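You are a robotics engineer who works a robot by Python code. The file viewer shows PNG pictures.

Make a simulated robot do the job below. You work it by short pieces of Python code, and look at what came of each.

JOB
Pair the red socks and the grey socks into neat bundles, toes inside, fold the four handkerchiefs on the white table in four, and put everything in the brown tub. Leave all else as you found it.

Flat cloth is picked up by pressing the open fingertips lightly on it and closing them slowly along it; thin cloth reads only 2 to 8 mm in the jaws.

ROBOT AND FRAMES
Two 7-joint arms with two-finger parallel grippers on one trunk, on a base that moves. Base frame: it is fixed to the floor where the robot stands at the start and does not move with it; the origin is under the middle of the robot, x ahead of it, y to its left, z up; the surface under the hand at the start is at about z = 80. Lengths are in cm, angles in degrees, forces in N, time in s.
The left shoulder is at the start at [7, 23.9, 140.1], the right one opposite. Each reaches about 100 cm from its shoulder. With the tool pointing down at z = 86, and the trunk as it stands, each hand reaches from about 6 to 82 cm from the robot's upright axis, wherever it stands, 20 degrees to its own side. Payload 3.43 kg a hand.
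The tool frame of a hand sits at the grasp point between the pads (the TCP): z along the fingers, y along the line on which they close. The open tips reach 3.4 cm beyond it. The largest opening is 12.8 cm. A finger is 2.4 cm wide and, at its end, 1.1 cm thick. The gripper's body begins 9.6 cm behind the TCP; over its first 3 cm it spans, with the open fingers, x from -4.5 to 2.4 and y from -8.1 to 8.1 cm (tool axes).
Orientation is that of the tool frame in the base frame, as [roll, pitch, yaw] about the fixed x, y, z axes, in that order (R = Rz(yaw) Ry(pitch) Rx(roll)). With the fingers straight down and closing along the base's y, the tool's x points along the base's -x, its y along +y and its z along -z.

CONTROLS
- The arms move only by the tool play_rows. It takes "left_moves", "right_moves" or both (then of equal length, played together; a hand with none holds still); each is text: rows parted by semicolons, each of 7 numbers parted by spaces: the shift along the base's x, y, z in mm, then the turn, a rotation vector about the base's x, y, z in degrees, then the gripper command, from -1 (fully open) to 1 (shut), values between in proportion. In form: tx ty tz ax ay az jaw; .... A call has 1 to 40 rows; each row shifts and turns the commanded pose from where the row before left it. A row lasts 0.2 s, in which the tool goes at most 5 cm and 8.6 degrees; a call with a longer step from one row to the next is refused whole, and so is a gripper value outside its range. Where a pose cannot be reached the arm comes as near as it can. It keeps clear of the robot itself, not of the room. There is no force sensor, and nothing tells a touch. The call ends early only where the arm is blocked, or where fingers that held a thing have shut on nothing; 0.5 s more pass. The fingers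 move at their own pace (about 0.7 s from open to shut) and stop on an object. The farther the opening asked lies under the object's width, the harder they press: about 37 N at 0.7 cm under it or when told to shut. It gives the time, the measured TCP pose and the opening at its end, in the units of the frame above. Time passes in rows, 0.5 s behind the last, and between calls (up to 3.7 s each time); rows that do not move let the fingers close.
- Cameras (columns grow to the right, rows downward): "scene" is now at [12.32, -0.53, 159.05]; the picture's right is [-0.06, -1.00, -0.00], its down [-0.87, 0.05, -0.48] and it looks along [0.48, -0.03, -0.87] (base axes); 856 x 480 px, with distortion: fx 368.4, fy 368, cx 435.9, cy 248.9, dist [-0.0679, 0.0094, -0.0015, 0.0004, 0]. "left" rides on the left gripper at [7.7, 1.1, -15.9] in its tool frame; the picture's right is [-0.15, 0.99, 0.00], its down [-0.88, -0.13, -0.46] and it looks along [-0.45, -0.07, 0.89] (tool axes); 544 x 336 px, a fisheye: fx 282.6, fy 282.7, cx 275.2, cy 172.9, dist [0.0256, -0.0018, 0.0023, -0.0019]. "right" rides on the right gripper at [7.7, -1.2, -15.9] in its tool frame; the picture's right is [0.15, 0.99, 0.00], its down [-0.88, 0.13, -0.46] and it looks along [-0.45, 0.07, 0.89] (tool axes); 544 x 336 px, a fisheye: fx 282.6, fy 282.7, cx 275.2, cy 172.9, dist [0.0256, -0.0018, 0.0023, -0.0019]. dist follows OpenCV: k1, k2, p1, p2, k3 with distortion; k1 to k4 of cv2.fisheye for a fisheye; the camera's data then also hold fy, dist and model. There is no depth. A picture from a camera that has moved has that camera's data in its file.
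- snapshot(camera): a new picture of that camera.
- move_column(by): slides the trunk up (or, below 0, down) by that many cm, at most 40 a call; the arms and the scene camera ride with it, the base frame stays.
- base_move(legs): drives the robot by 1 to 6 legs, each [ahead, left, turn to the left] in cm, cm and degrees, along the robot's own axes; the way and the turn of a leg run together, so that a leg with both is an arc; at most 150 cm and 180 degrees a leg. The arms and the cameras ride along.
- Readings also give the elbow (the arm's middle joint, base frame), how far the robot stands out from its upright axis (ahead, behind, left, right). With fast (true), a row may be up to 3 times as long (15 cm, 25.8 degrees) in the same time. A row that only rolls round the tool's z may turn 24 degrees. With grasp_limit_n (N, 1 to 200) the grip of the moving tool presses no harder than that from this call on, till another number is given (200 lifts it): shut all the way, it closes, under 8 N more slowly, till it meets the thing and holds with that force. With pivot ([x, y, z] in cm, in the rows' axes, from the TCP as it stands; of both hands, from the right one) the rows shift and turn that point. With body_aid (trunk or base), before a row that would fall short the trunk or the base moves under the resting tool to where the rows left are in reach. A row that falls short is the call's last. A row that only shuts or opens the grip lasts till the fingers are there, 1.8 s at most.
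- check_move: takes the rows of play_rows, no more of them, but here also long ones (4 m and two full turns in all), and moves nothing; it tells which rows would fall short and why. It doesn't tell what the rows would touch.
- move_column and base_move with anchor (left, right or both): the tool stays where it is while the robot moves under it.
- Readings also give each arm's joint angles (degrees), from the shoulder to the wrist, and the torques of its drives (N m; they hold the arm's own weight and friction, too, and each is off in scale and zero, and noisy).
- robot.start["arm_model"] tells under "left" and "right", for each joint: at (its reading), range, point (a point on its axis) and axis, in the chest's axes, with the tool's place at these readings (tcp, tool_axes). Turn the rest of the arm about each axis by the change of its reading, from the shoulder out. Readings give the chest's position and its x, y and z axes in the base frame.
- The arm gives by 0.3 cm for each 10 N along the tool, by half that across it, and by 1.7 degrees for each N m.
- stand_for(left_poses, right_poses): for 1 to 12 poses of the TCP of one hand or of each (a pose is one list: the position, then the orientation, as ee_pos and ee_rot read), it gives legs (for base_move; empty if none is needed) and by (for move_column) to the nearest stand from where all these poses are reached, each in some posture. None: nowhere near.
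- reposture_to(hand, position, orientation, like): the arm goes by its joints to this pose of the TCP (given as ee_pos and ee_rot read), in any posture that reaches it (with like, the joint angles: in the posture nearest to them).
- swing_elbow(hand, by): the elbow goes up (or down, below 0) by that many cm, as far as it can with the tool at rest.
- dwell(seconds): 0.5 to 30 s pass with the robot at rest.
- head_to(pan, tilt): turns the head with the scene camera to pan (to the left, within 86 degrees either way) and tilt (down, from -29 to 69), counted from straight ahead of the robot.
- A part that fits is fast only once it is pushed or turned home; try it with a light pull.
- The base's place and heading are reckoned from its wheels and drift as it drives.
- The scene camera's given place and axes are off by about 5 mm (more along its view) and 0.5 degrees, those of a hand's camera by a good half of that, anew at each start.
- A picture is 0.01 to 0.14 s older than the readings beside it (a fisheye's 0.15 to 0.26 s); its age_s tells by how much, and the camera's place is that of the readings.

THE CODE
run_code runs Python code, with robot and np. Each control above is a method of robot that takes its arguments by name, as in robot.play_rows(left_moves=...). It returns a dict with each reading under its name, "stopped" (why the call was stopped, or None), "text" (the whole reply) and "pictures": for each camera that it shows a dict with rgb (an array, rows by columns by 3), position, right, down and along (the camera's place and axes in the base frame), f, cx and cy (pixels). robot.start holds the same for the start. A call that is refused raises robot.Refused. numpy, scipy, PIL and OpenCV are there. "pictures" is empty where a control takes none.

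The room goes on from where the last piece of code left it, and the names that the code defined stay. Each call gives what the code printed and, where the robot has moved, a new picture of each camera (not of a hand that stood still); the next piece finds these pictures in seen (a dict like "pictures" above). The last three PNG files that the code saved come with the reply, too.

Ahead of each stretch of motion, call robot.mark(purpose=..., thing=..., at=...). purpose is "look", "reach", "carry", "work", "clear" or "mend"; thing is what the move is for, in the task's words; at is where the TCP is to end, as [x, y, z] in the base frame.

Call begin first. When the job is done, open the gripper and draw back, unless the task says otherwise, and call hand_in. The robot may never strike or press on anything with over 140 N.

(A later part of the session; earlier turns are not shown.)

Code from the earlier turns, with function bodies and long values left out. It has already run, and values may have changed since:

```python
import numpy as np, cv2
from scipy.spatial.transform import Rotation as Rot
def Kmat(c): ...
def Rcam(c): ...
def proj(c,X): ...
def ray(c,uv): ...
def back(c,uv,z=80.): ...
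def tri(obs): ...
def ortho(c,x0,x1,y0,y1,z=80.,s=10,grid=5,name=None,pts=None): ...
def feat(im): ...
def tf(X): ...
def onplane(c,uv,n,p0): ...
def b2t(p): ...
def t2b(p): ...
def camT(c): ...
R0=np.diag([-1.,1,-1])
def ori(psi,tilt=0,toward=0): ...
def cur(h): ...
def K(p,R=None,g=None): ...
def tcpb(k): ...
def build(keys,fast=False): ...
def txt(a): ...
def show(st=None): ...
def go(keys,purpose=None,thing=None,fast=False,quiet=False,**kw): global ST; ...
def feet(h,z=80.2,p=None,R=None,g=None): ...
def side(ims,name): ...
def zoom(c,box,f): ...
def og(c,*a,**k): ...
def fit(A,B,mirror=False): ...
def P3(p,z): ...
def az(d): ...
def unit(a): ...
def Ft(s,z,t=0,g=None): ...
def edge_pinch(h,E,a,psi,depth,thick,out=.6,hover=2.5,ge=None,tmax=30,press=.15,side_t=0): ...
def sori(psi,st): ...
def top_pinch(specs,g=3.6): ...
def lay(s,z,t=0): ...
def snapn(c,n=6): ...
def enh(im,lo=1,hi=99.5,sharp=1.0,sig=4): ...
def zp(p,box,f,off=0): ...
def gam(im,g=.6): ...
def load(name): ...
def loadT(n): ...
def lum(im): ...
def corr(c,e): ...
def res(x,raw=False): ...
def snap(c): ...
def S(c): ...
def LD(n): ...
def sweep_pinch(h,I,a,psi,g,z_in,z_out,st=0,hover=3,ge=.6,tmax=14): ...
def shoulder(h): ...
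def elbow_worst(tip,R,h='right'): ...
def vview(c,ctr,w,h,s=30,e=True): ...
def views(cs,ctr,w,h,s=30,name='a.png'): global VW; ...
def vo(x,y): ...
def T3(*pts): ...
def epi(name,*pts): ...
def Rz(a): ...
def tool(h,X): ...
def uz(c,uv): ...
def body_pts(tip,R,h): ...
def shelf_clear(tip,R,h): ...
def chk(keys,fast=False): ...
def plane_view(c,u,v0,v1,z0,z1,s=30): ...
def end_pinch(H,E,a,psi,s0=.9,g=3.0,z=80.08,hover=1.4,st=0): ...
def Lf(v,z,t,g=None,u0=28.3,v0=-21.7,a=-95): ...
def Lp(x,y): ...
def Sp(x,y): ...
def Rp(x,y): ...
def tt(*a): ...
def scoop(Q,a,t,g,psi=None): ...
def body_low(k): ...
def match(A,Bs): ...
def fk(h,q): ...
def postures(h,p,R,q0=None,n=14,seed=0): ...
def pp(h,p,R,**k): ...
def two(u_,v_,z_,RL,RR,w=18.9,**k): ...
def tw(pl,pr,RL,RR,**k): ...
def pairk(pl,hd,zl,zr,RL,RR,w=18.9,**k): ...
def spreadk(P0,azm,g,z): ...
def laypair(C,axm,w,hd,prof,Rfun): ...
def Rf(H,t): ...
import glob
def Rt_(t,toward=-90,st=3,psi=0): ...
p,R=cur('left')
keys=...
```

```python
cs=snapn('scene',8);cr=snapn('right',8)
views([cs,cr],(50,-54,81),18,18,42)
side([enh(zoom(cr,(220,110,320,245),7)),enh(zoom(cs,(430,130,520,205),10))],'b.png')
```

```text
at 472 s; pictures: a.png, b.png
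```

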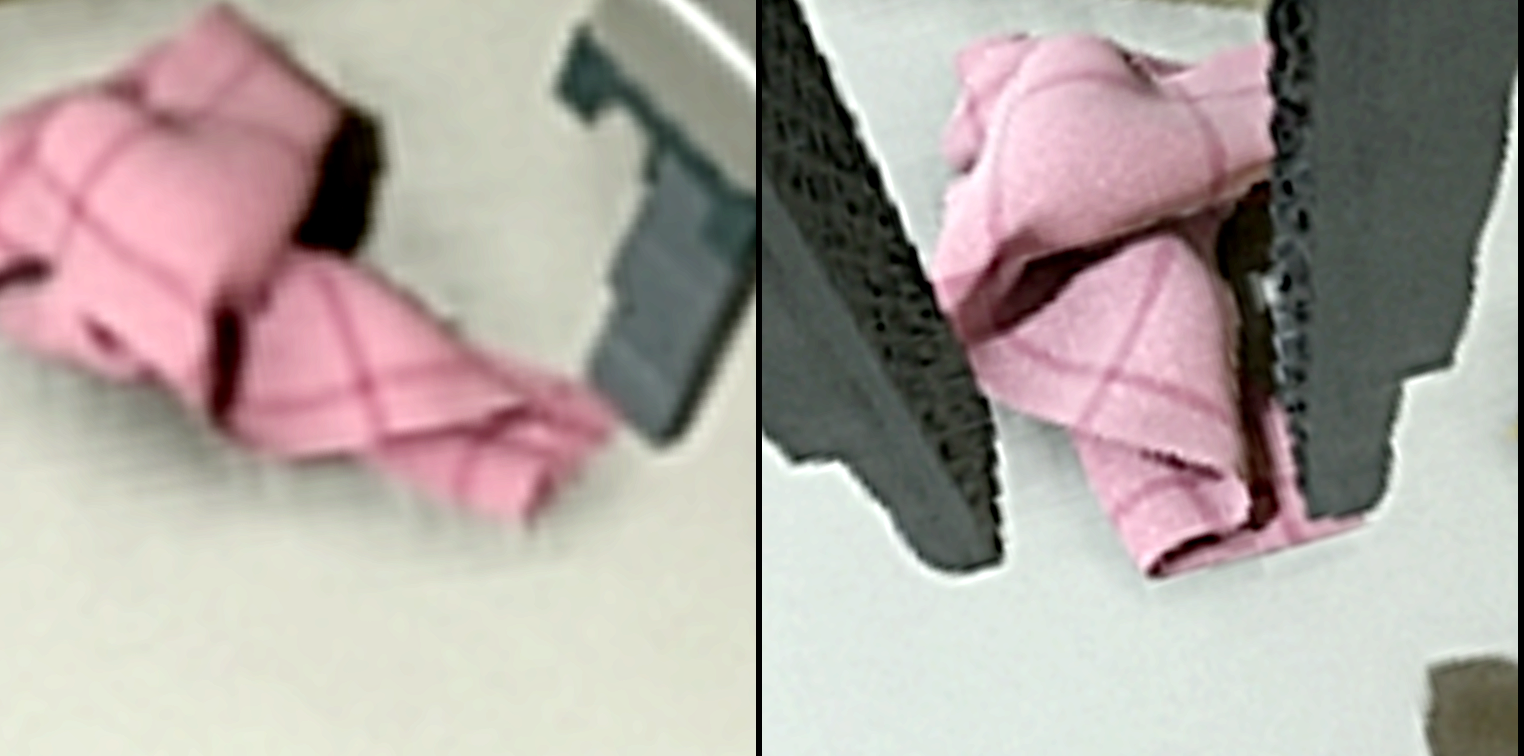

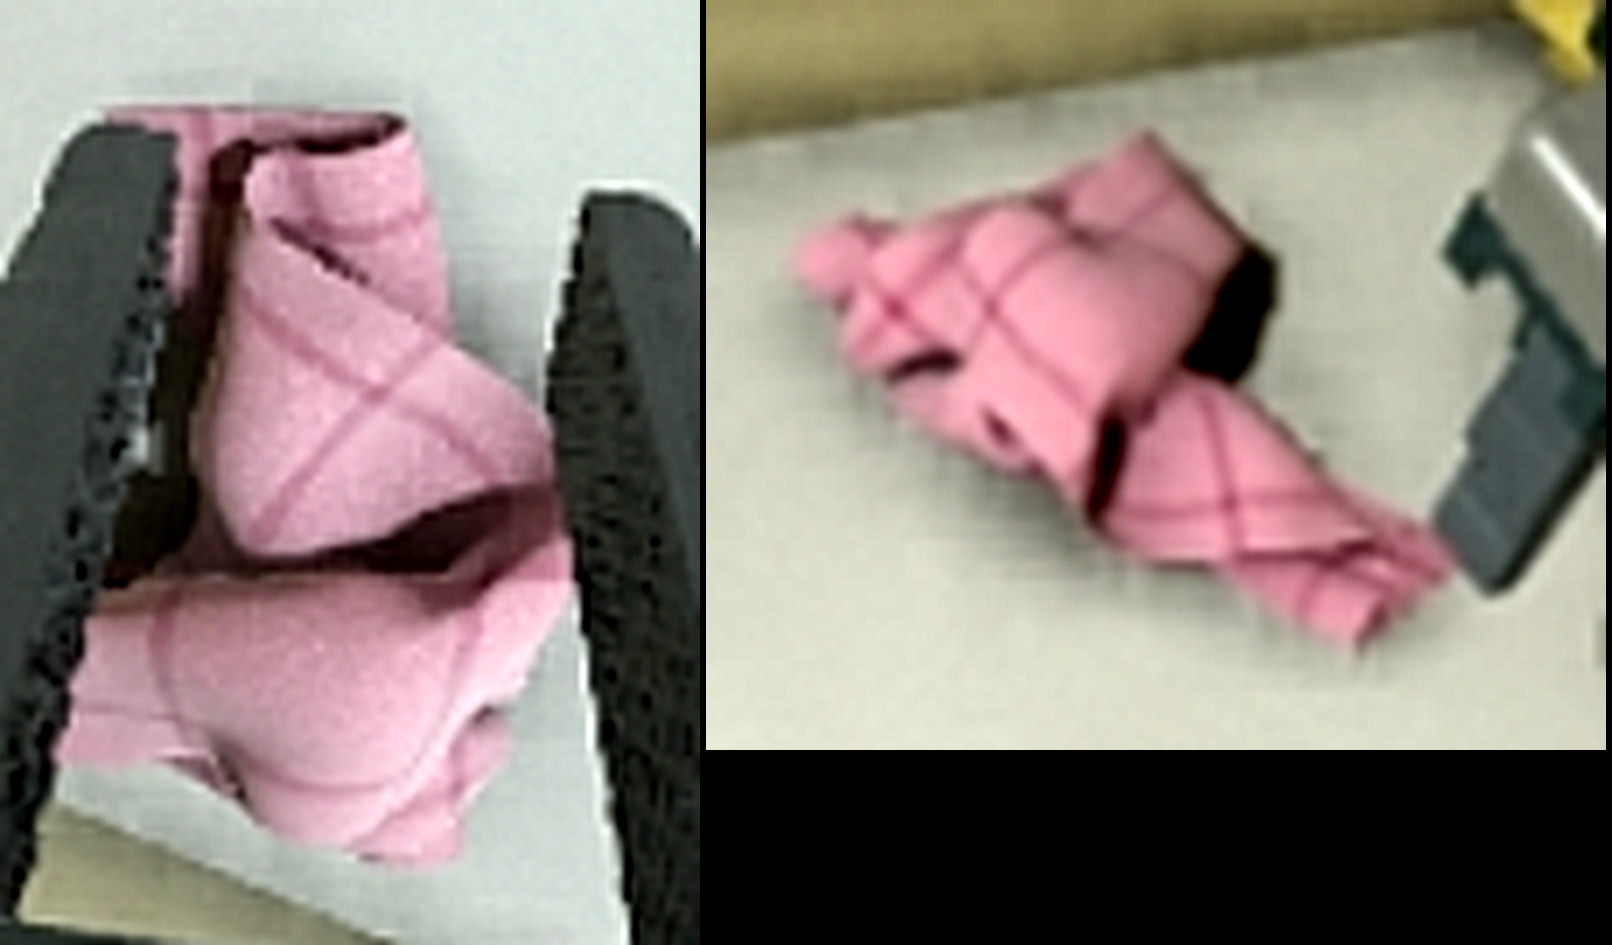

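```python
olds=[f[5:-4] for f in sorted(glob.glob('pics/*_right.png'))[-75:]]
cand=[]
for n in olds:
    c=LD(n);px=proj(c,np.array([[46.5,-58,80.3]]))[0]
    if 20<px[0]<520 and 10<px[1]<215: cand.append((n,np.round(px),np.round(c['position'])))
for c_ in cand: print(c_)
side([enh(og(cs,40,58,-65,-47,z=80.3,s=40)),enh(og(cr,40,58,-65,-47,z=80.3,s=40))],'a.png')
```

```text
('626_right', array([259., 209.]), array([ 12., -40., 136.]))
('637_right', array([259., 209.]), array([ 12., -40., 136.]))
('638_right', array([259., 209.]), array([ 12., -40., 136.]))
('639_right', array([259., 209.]), array([ 12., -40., 136.]))
('640_right', array([259., 209.]), array([ 12., -40., 136.]))
('641_right', array([259., 209.]), array([ 12., -40., 136.]))
('644_right', array([259., 209.]), array([ 12., -40., 136.]))
('649_right', array([259., 209.]), array([ 12., -40., 136.]))
('650_right', array([259., 209.]), array([ 12., -40., 136.]))
('655_right', array([259., 209.]), array([ 12., -40., 136.]))
('659_right', array([285., 155.]), array([ 18., -39., 136.]))
('664_right', array([285., 155.]), array([ 18., -39., 136.]))
('665_right', array([285., 155.]), array([ 18., -39., 136.]))
('670_right', array([285., 155.]), array([ 18., -39., 136.]))
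('671_right', array([285., 155.]), array([ 18., -39., 136.]))
('673_right', array([285., 155.]), array([ 18., -39., 136.]))
('778_right', array([21., 68.]), array([ 21., -29., 115.]))
('779_right', array([21., 68.]), array([ 21., -29., 115.]))
('796_right', array([253., 128.]), array([ 26., -60., 105.]))
('811_right', array([253., 128.]), array([ 26., -60., 105.]))
('812_right', array([253., 128.]), array([ 26., -60., 105.]))
('813_right', array([253., 128.]), array([ 26., -60., 105.]))
('814_right', array([253., 128.]), array([ 26., -60., 105.]))
('815_right', array([253., 128.]), array([ 26., -60., 105.]))
('816_right', array([253., 128.]), array([ 26., -60., 105.]))
('822_right', array([253., 128.]), array([ 26., -60., 105.]))
('823_right', array([253., 128.]), array([ 26., -60., 105.]))
('829_right', array([252., 127.]), array([ 26., -60., 105.]))
('836_right', array([252., 127.]), array([ 26., -60., 105.]))
('845_right', array([252., 127.]), array([ 26., -60., 105.]))
('854_right', array([252., 127.]), array([ 26., -60., 105.]))
('855_right', array([252., 127.]), array([ 26., -60., 105.]))
('856_right', array([252., 127.]), array([ 26., -60., 105.]))
('857_right', array([252., 127.]), array([ 26., -60., 105.]))
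('858_right', array([252., 127.]), array([ 26., -60., 105.]))
('859_right', array([252., 127.]), array([ 26., -60., 105.]))
('860_right', array([252., 127.]), array([ 26., -60., 105.]))
('861_right', array([252., 127.]), array([ 26., -60., 105.]))
at 472 s; pictures: a.png
```

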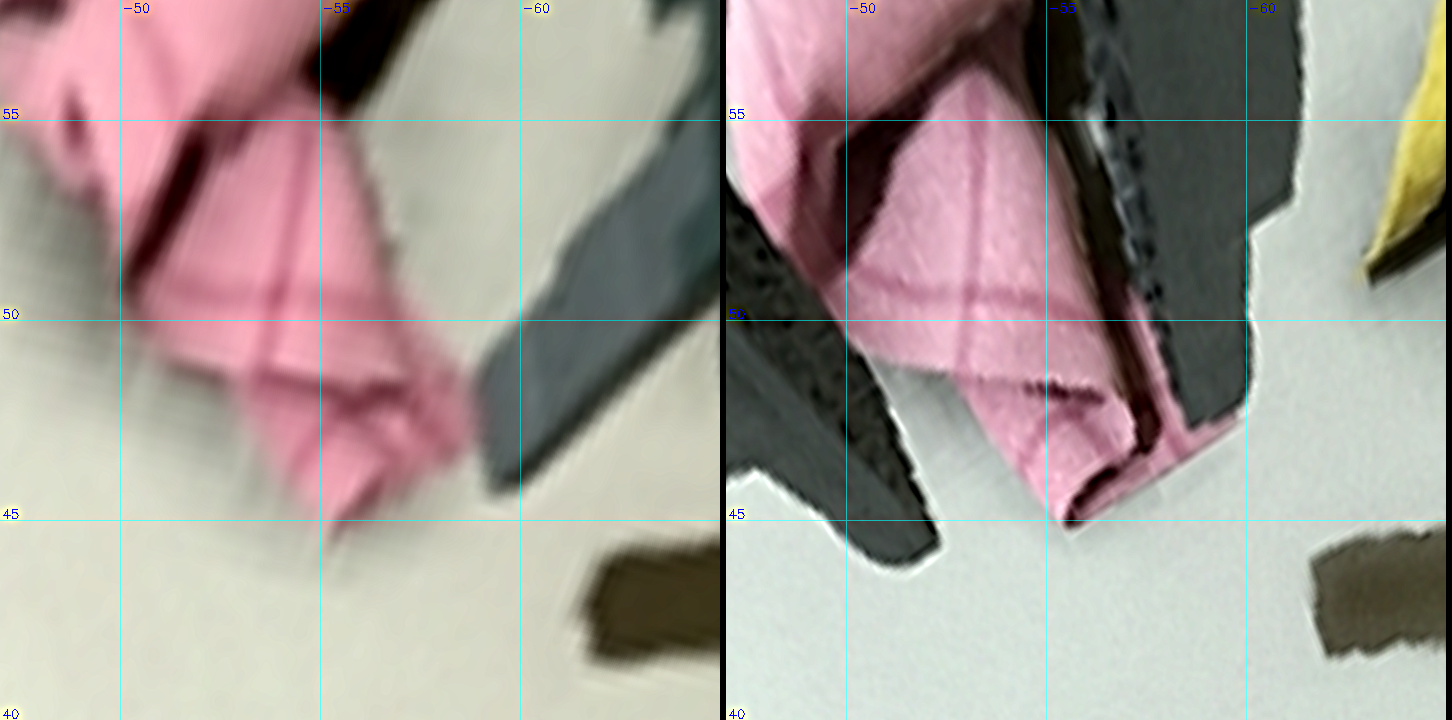

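```python
cand=[]
for f in sorted(glob.glob('pics/*_right.png'))[:-75]:
    n=f[5:-4]
    try: c=LD(n)
    except Exception as e: continue
    px=proj(c,np.array([[47,-59,80.3]]))[0]
    if 20<px[0]<520 and 10<px[1]<215 and np.linalg.norm(c['position']-[47,-59,80])<42: cand.append((n,np.round(px),np.round(c['position'])))
print(cand[-4:],len(cand))
cc=[LD(n) for n,_,p in cand if np.allclose(p,cand[-1][2],atol=.6)][-8:]
c1=dict(cc[-1]);c1['rgb']=np.mean([c['rgb'] for c in cc],0).astype(np.uint8)
side([enh(og(LD('671_scene'),40,58,-65,-47,z=80.3,s=40)),enh(og(c1,40,58,-65,-47,z=80.3,s=40))],'a.png')
side([enh(og(LD('671_scene'),42,70,-85,-18,z=81.5,s=22))],'b.png')
```

```text
[('511_right', array([236., 161.]), array([ 28., -68., 110.])), ('512_right', array([236., 161.]), array([ 28., -68., 110.])), ('513_right', array([236., 161.]), array([ 28., -68., 110.])), ('515_right', array([236., 161.]), array([ 28., -68., 110.]))] 33
at 472 s; pictures: a.png, b.png
```

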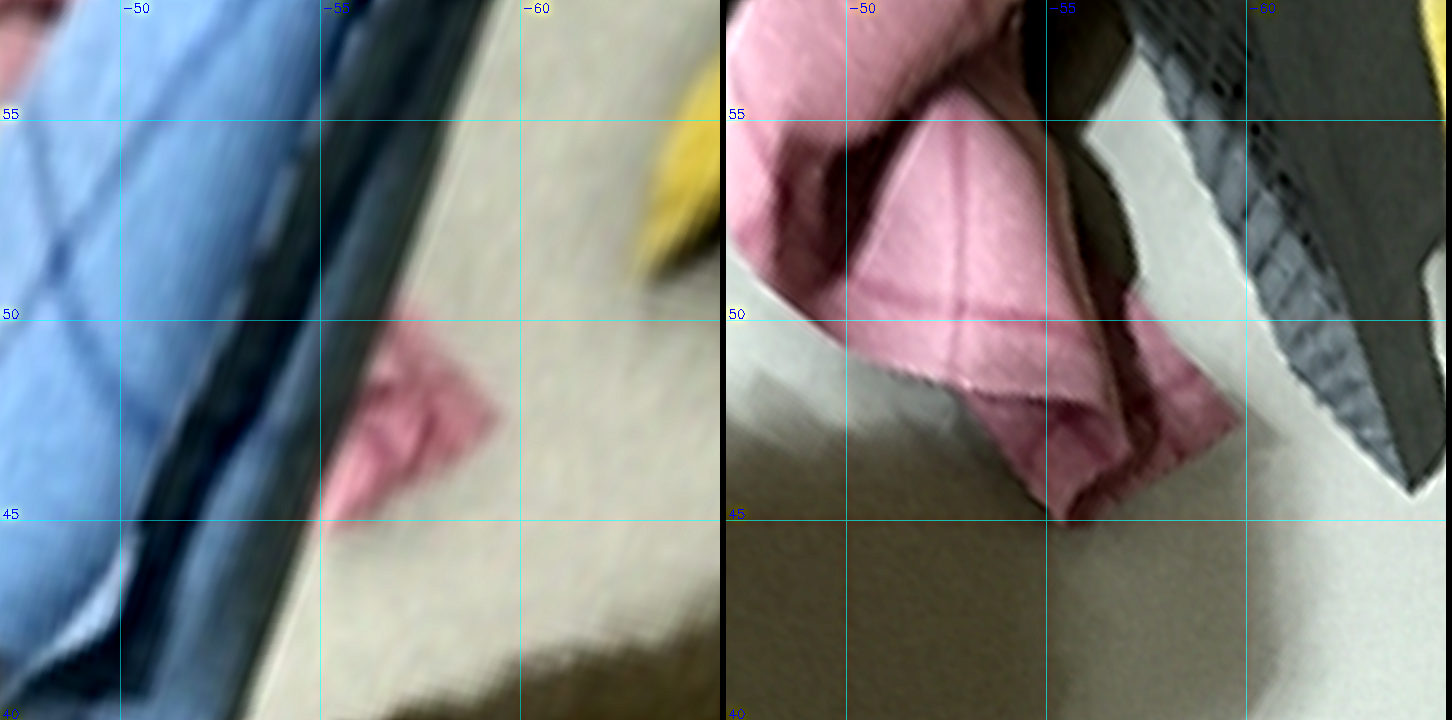

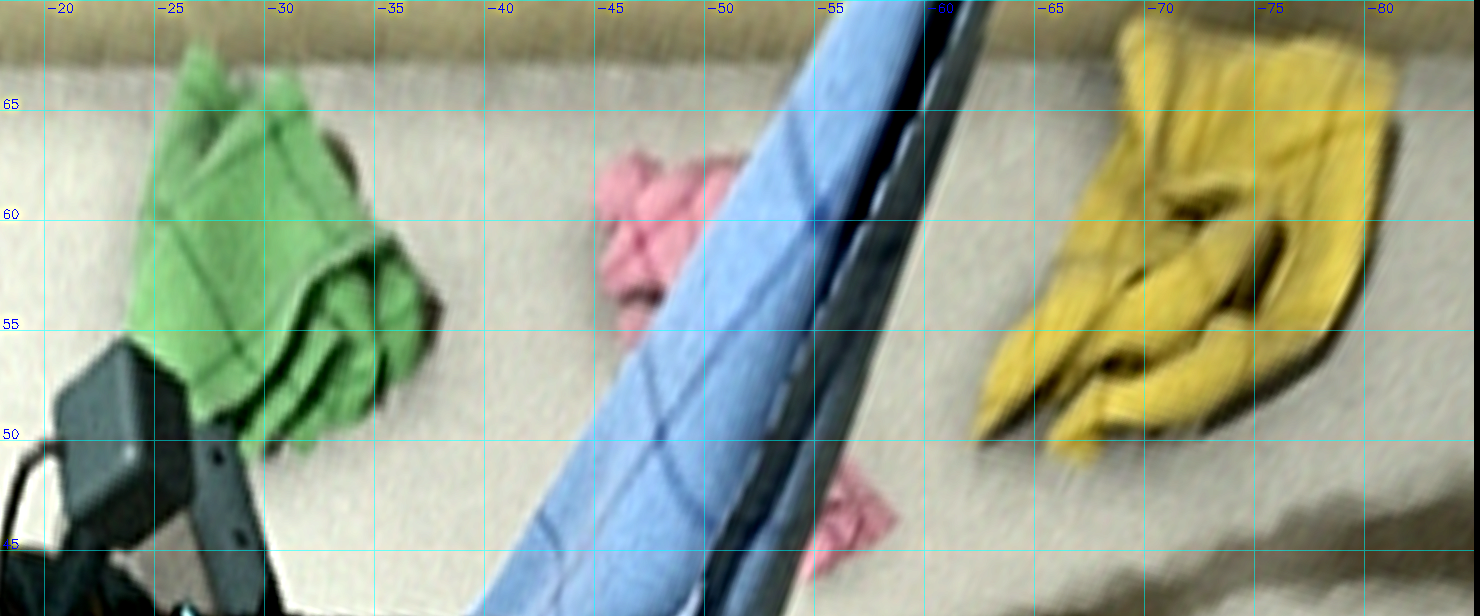

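```python
def pads(P0,azm,g,z0,z1,st=0,psi=None,tmax=14,shut=False):
    "pad 0's face at P0 (lowest edge z0); pad 1 lies g toward azm (lowest edge z1)"
    psi=azm-90 if psi is None else psi
    d=unit(azm);t=np.clip(np.degrees(np.arcsin(np.clip((z1-z0)/(g+1.1),-.9,.9))),-tmax,tmax);s,c=np.sin(np.radians(t)),np.cos(np.radians(t))
    R=Rot.from_rotvec(np.radians(t)*np.array([d[1],-d[0],0])).as_matrix()@sori(psi,st)
    zc=(z0+(g/2+1.1)*s) if t>0 else (z1-(g/2+1.1)*s)
    return K(P3(np.array(P0)+d*g/2*c,zc+abs(np.sin(np.radians(st)))*1.2),R,0 if shut else g)
P0=np.array([48.3,-58.35]);dd=unit(110)
keys=[dict(R=pads(P0-dd*1.6,110,.3,84,84.2,12),L=K((38,18,97),sori(-5,5),4),v=3.5),
      dict(R=pads(P0-dd*1.4,110,.3,80.6,80.8,12),L=K((35,6,99),ori(-15,12,-50),4),v=3.5,n=3),
      dict(R=pads(P0,110,.3,80.45,80.65,12),L=K((33,0,99),ori(-25,20,-65),4),n=2),
      dict(R=pads(P0,110,.3,79.9,80.25,12),L=K((31,-5,99),ori(-35,28,-75),4),n=2),
      dict(R=pads(P0,110,1.5,79.9,80.45,12),L=K((30,-9,99),ori(-45,34,-80),4),n=2),
      dict(R=pads(P0,110,4.4,79.9,80.45,12),L=K((27,-18,98),ori(-70,55,-88),4),n=5)]
if chk(keys):
    go(keys,'reach','pink handkerchief',who='right')
    cr=snapn('right',4);cs=snapn('scene',4)
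    side([enh(zoom(cr,(190,70,360,230),5)),enh(zoom(cs,(440,130,530,210),9))],'a.png')
```

```text
right elbow at worst v [-58.0, -56.2, -57.7, -56.9, -56.2, -61.8]
19 rows: right hand would fall short: row 6, 12 (row 6: the arm is stretched; short by 0.7 cm and 0.0 degrees; another posture of the arm reaches the last pose; with body_aid the robot looks for a place from which the rows are in reach)
at 472 s; pictures: scene
```

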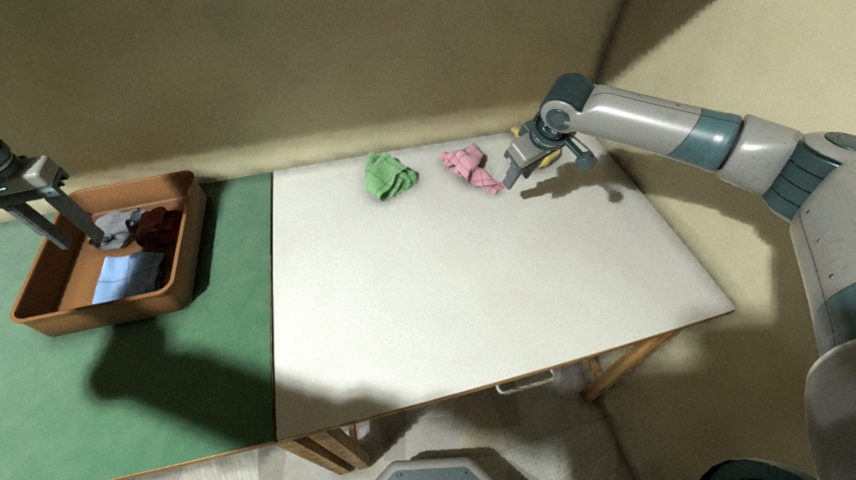

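```python
P0=np.array([48.55,-58.25]);S_=18
keys=[dict(R=pads(P0-dd*1.6,110,.3,84,84.2,S_),L=K((38,18,97),sori(-5,5),4),v=3.5),
      dict(R=pads(P0-dd*1.4,110,.3,80.6,80.75,S_),L=K((35,6,99),ori(-15,12,-50),4),v=3.5,n=3),
      dict(R=pads(P0,110,.3,80.45,80.6,S_),L=K((33,0,99),ori(-25,20,-65),4),n=2),
      dict(R=pads(P0,110,.3,79.9,80.2,S_),L=K((31,-5,99),ori(-35,28,-75),4),n=2),
      dict(R=pads(P0,110,1.5,79.9,80.45,S_),L=K((30,-9,99),ori(-45,34,-80),4),n=2),
      dict(R=pads(P0,110,4.4,79.9,80.45,S_),L=K((27,-18,98),ori(-70,55,-88),4),n=5)]
if chk(keys):
    go(keys,'reach','pink handkerchief',who='right')
    cr=snapn('right',4);cs=snapn('scene',4)
    side([enh(zoom(cr,(190,70,360,230),5)),enh(zoom(cs,(440,130,530,210),9))],'a.png')
```

```text
right elbow at worst v [-65.0, -64.1, -64.9, -62.0, -62.9, -65.7]
19 rows: every row is in reach
left err [ 0.01 -0.04 -0.05] 0.2
right err [ 0.13 -0.13  0.12] 0.2
left tip [ 27.01 -18.04  97.95] fingers [ 0.03 -0.82 -0.58] open 3.93 elbow [  9.  33. 116.] q [58, 62, -71, 118, 102, -40, -20] tq [16.92, 7.82, 8.86, 1.72]
right tip [ 47.93 -56.32  80.72] fingers [ 0.26  0.19 -0.95] open 4.44 elbow [  8. -66. 114.] q [72, 22, -83, 47, 86, -61, -8] tq [26.53, -0.4, 4.91, 1.68]
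t 476.7 chest z 126.69 stopped: None
at 477 s; pictures: scene, right, left, a.png
```

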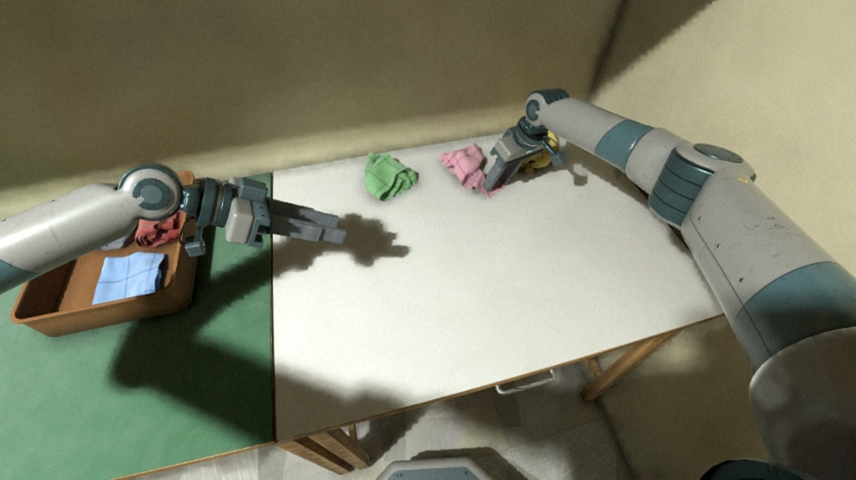

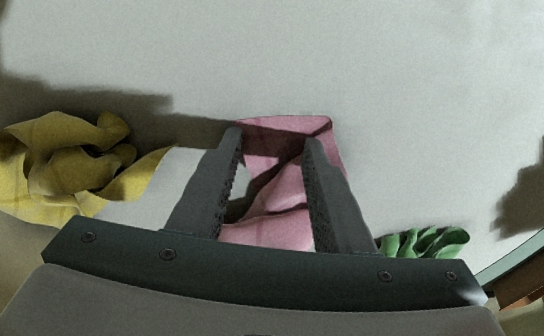

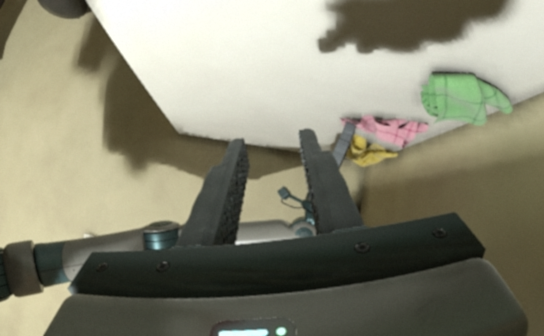

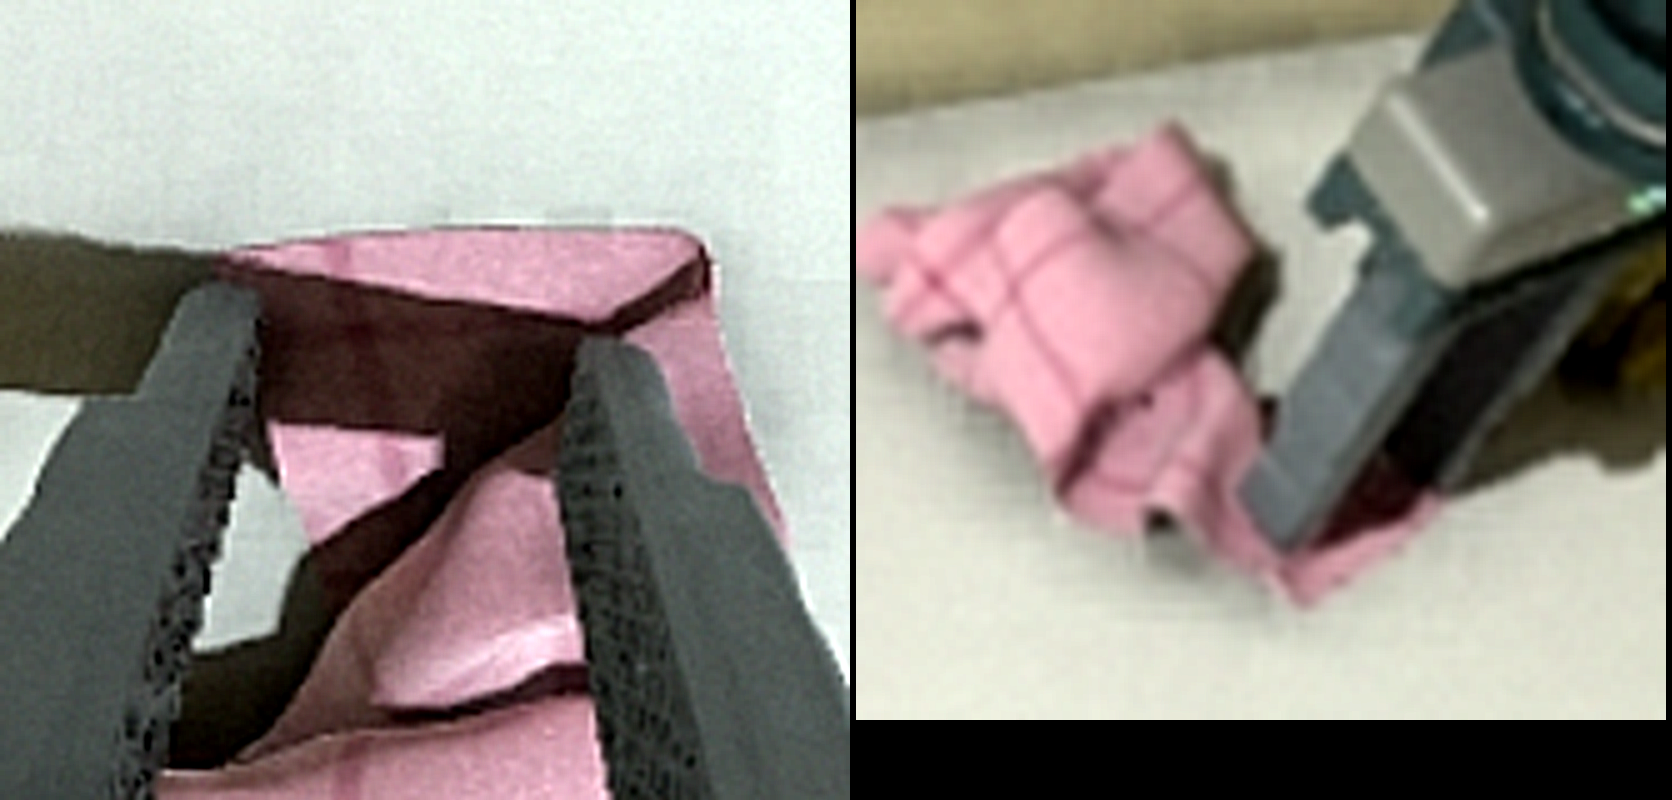

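```python
az1=124;P1=P0+unit(az1)*4.0
kk=lambda g,shut=False: dict(R=pads(P1-unit(az1)*g,az1,g,79.85,79.85,S_,shut=shut))
keys=[dict(R=pads(P0,az1,4.0,79.9,80.7,S_),n=2),dict(kk(4.0),n=2),dict(kk(.5),n=6),dict(kk(.3,True),n=1),dict(n=1)]
if chk(keys):
    go(keys,'reach','pink handkerchief')
    p,R=cur('right')
    go([dict(R=K(p+[-2,-.5,4]),v=1.6)],'carry','pink handkerchief')
    cr=snapn('right',3);cs=snapn('scene',3);cl=snapn('left',2)
    side([enh(zoom(cr,(190,60,360,220),5)),enh(zoom(cs,(440,130,530,210),9))],'a.png')
```

```text
right elbow at worst v [-62.1, -66.0, -66.9, -66.9]
12 rows: every row is in reach
right err [ 0.06 -0.02  0.26] 0.2
left tip [ 27.   -18.05  97.96] fingers [ 0.03 -0.82 -0.58] open 3.93 elbow [  9.  33. 116.] q [58, 62, -71, 118, 102, -40, -20] tq [16.96, 7.89, 9.21, 2.07]
right tip [ 46.46 -55.08  80.48] fingers [ 0.26  0.18 -0.95] open 0.18 elbow [  7. -68. 114.] q [71, 24, -84, 54, 82, -61, -17] tq [23.64, -0.36, 4.2, 2.27]
t 479.5 chest z 126.69 stopped: None
right err [-0.21  0.04 -0.43] 0.2
left tip [ 27.02 -18.07  97.95] fingers [ 0.03 -0.82 -0.58] open 3.93 elbow [  9.  33. 116.] q [58, 62, -71, 118, 102, -40, -20] tq [17.93, 8.37, 8.78, 1.84]
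right tip [ 44.25 -55.55  84.05] fingers [ 0.25  0.18 -0.95] open 0.18 elbow [  5. -71. 116.] q [73, 29, -85, 65, 82, -63, -11] tq [28.29, 1.08, 8.27, 1.18]
t 481.1 chest z 126.74 stopped: None
at 481 s; pictures: scene, right, a.png
```

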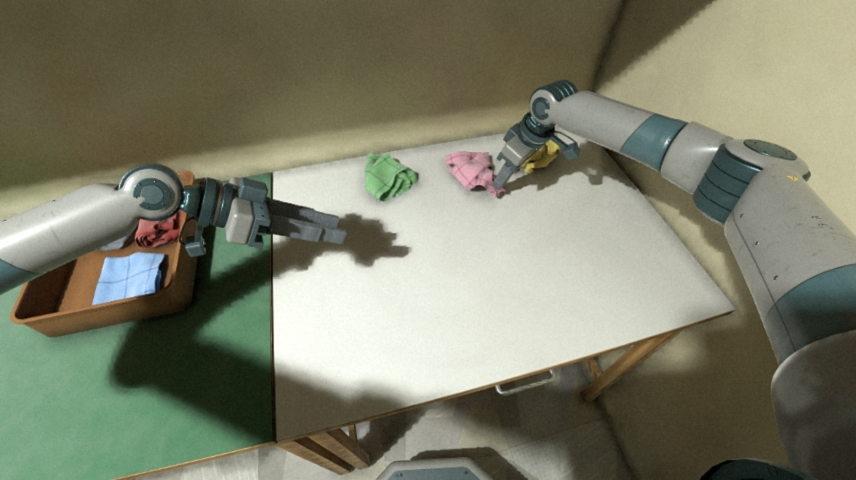

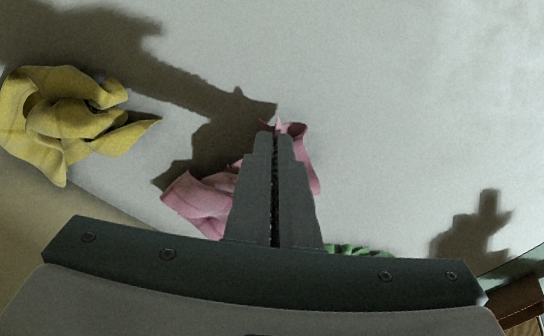

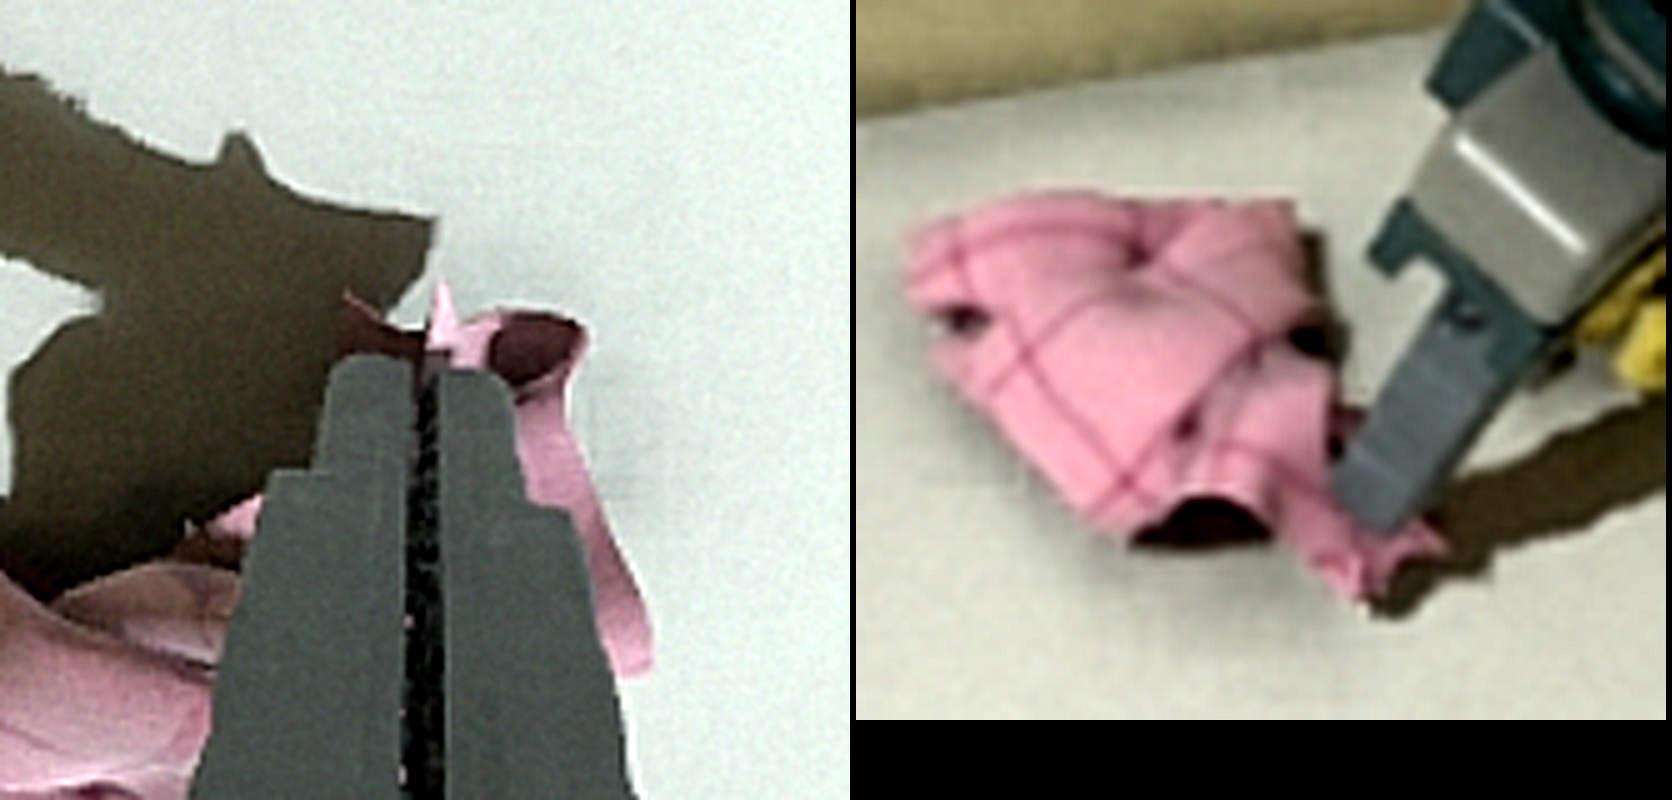

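```python
keys=[dict(R=K((37,-52,98),ori(25,20,25)),L=K((26,-20,98),ori(-80,62,-88),4),v=4),dict(R=K((28,-46,113),ori(10,20,20)),L=K((25,-23,98),ori(-88,70,-90),4),v=3.5),dict(R=K((25,-44,119),ori(5,20,15)),L=K((24.5,-24,98),ori(-90,72,-90),4),v=2)]
if chk(keys):
    go(keys,'carry','pink handkerchief',who='right')
    ST=robot.dwell(seconds=1.5)
```

```text
right shelf clearance 4.8
right elbow at worst v [-76.6, -77.0, -75.8]
14 rows: every row is in reach
left err [-0.06  0.01  0.03] 0.0
right err [ 0.01 -0.03  0.01] 0.3
left tip [ 24.44 -23.99  98.03] fingers [-0.   -0.95 -0.31] open 3.93 elbow [  7.  31. 108.] q [42, 56, -61, 117, 115, -30, -57] tq [16.09, 9.66, 8.31, 2.98]
right tip [ 25.01 -44.03 119.01] fingers [ 0.33  0.09 -0.94] open 0.18 elbow [  2. -76. 135.] q [102, 38, -76, 116, 92, -93, 62] tq [22.9, -3.18, 8.46, -2.24]
t 484.4 chest z 126.65 stopped: None
at 486 s; pictures: scene, right, left
```

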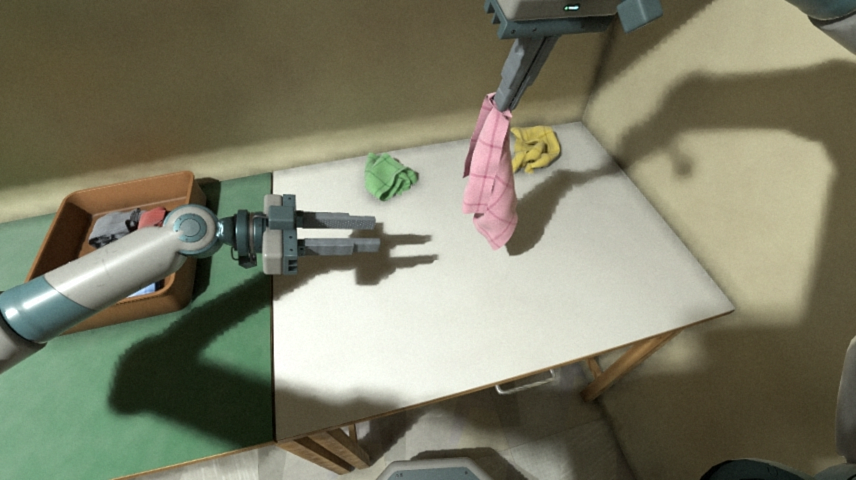

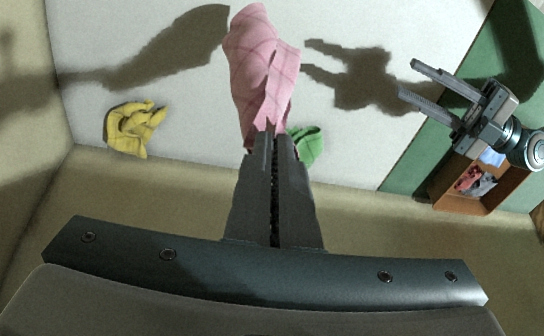

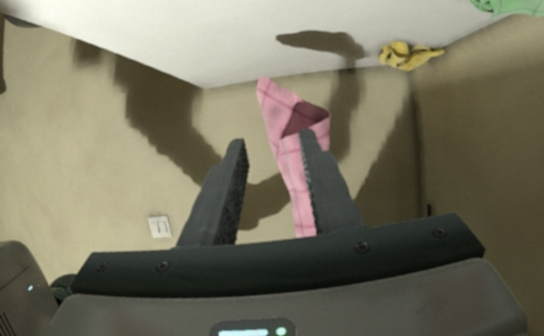

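```python
cl=snapn('left',3);cs=snapn('scene',3);cr=snapn('right',3)
views([cs,cl,cr],(25,-44,104),20,38,26)
side([enh(zoom(cs,(440,80,540,260),5.5)),enh(zoom(cr,(200,0,320,170),5.5))],'b.png')
```

```text
at 486 s; pictures: a.png, b.png
```

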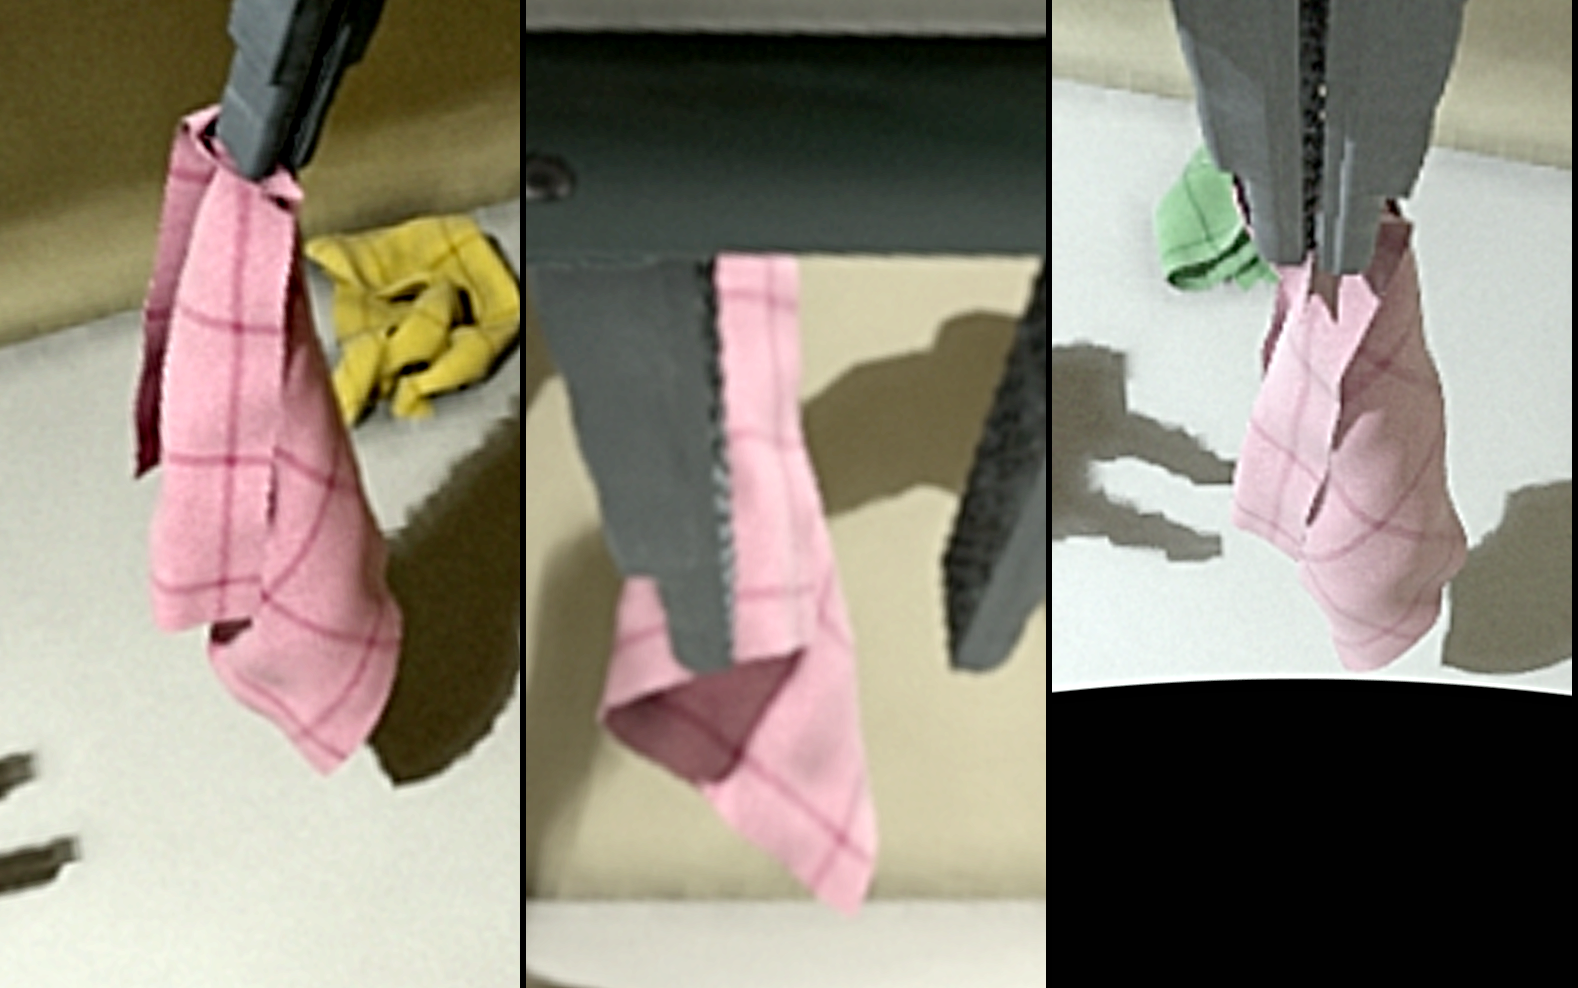

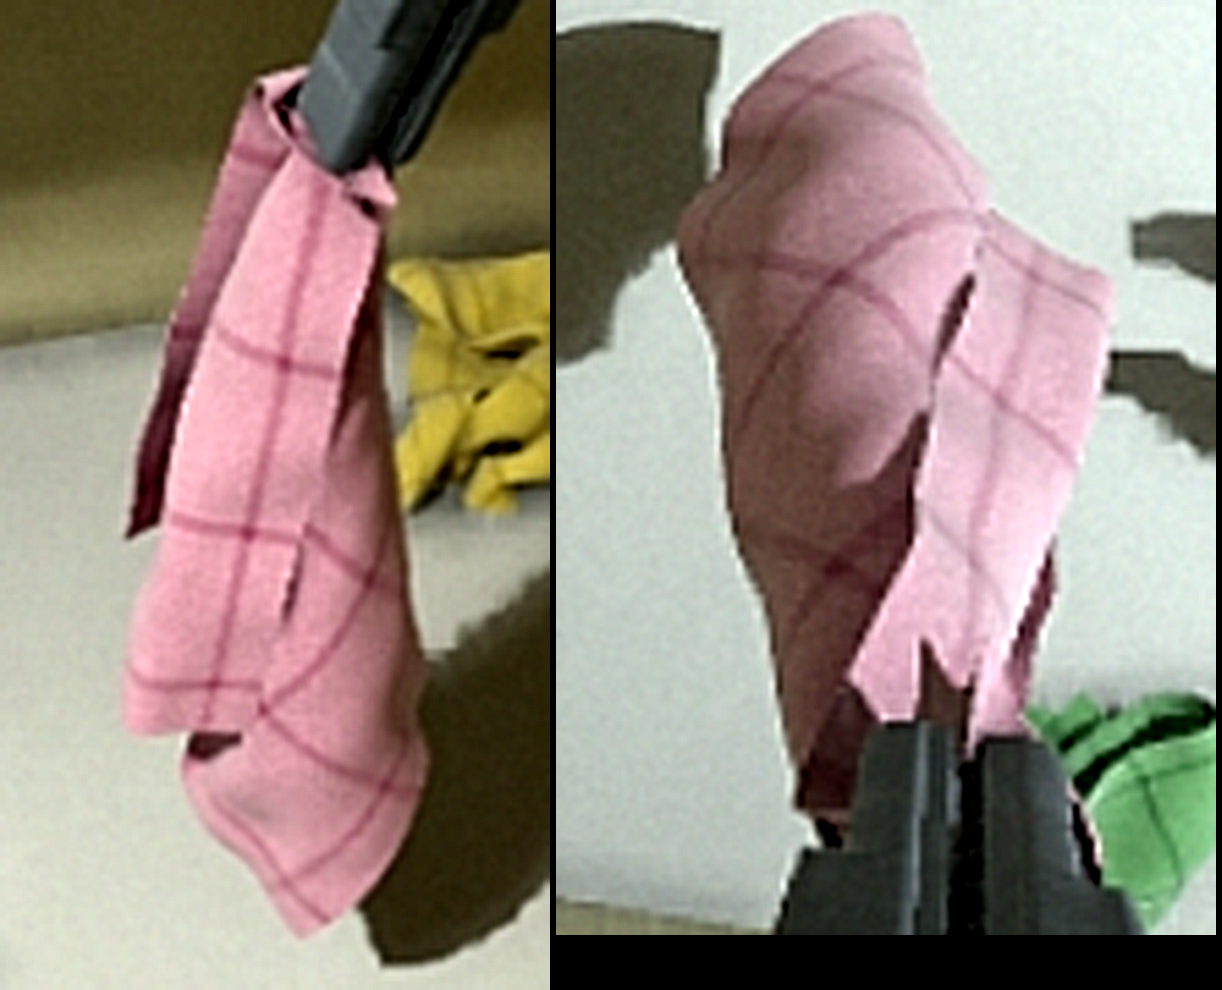

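```python
D=T3((330,772),(853,912))
A=T3((252,617),(808,648),(1302,560))
T3((220,587),(785,592),(1272,530))
T3((230,463),(785,450),(1287,453))
T3((162,630),(735,665),(1235,525))
T3((262,600),(828,570),(1310,548))
T3((137,477),(1263,375))
T3((305,745),(850,848),(1365,645))
print(cur('right')[0])
```

```text
[ 22.5 -46.2  88.3] [0.4, 0.6]
[ 24.3 -43.5  98.1] [1.2, 0.7, 1.5]
[ 24.9 -42.2  99.9] [0.6, 1.7, 1.4]
[ 25.3 -42.9 105.7] [0.3, 2.4, 2.6]
[ 26.2 -40.1  97.2] [0.4, 5.1, 4.2]
[ 23.5 -43.7 100.7] [4.4, 2.7, 5.6]
[ 30.3 -40.7 102.3] [2.3, 3.1]
[ 22.9 -46.3  90.4] [5.4, 3.1, 6.8]
[ 25.02594845 -44.05517607 119.00066025]
at 486 s; pictures: none, as the robot has not moved
```

```python
cs=snapn('scene',12);cr=snapn('right',8)
side([gam(enh(zoom(cs,(470,80,530,150),13)),.8),gam(enh(zoom(cr,(225,85,315,175),9)),.7)],'a.png')
```

```text
at 486 s; pictures: a.png
```

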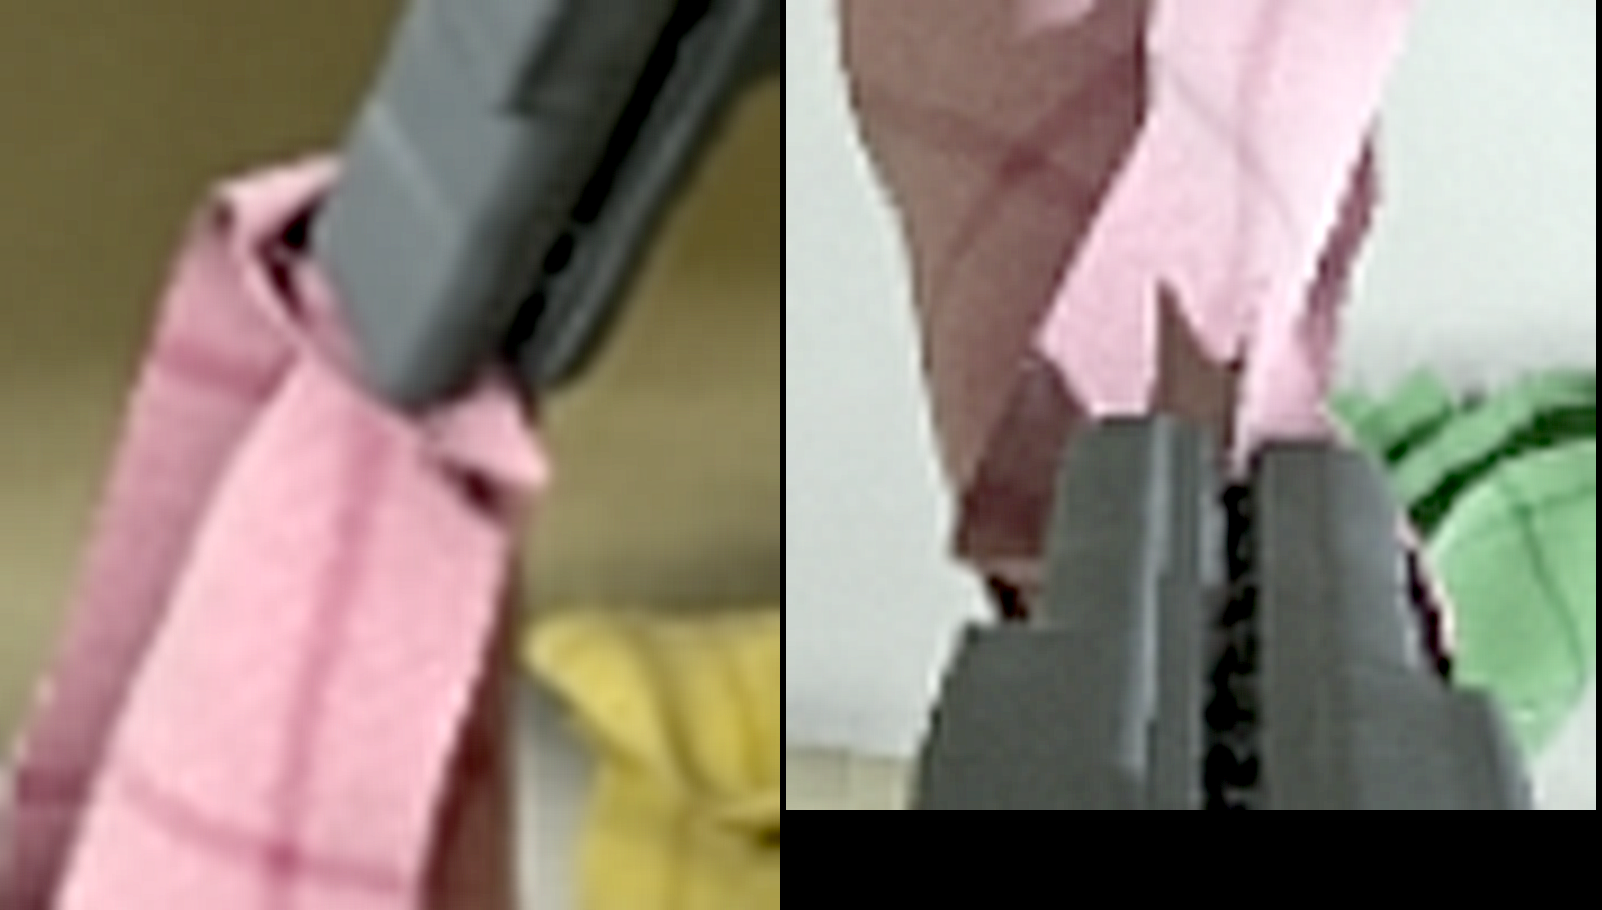

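```python
keys=[dict(R=K((25,-44,119),ori(58,20,40)),L=K((26,-28,102),ori(-90,76,-90),4),n=9)]
if chk(keys):
    go(keys,'reach','pink handkerchief',who='left')
    ST=robot.dwell(seconds=1.5)
```

```text
right shelf clearance 2.5
right elbow at worst v [-77.2]
9 rows: every row is in reach
left err [ 0.05 -0.01 -0.09] 0.3
right err [-0.01 -0.03  0.01] 0.4
left tip [ 26.05 -28.01 101.91] fingers [-0.   -0.97 -0.24] open 3.93 elbow [ 10.  28. 108.] q [46, 52, -62, 115, 115, -28, -53] tq [18.47, 7.22, 8.51, 4.41]
right tip [ 24.99 -44.03 119.01] fingers [ 0.27  0.22 -0.94] open 0.18 elbow [  1. -77. 132.] q [98, 40, -71, 113, 97, -91, 5] tq [22.25, -2.05, 8.95, -1.8]
t 488.4 chest z 126.73 stopped: None
at 490 s; pictures: scene, right, left
```

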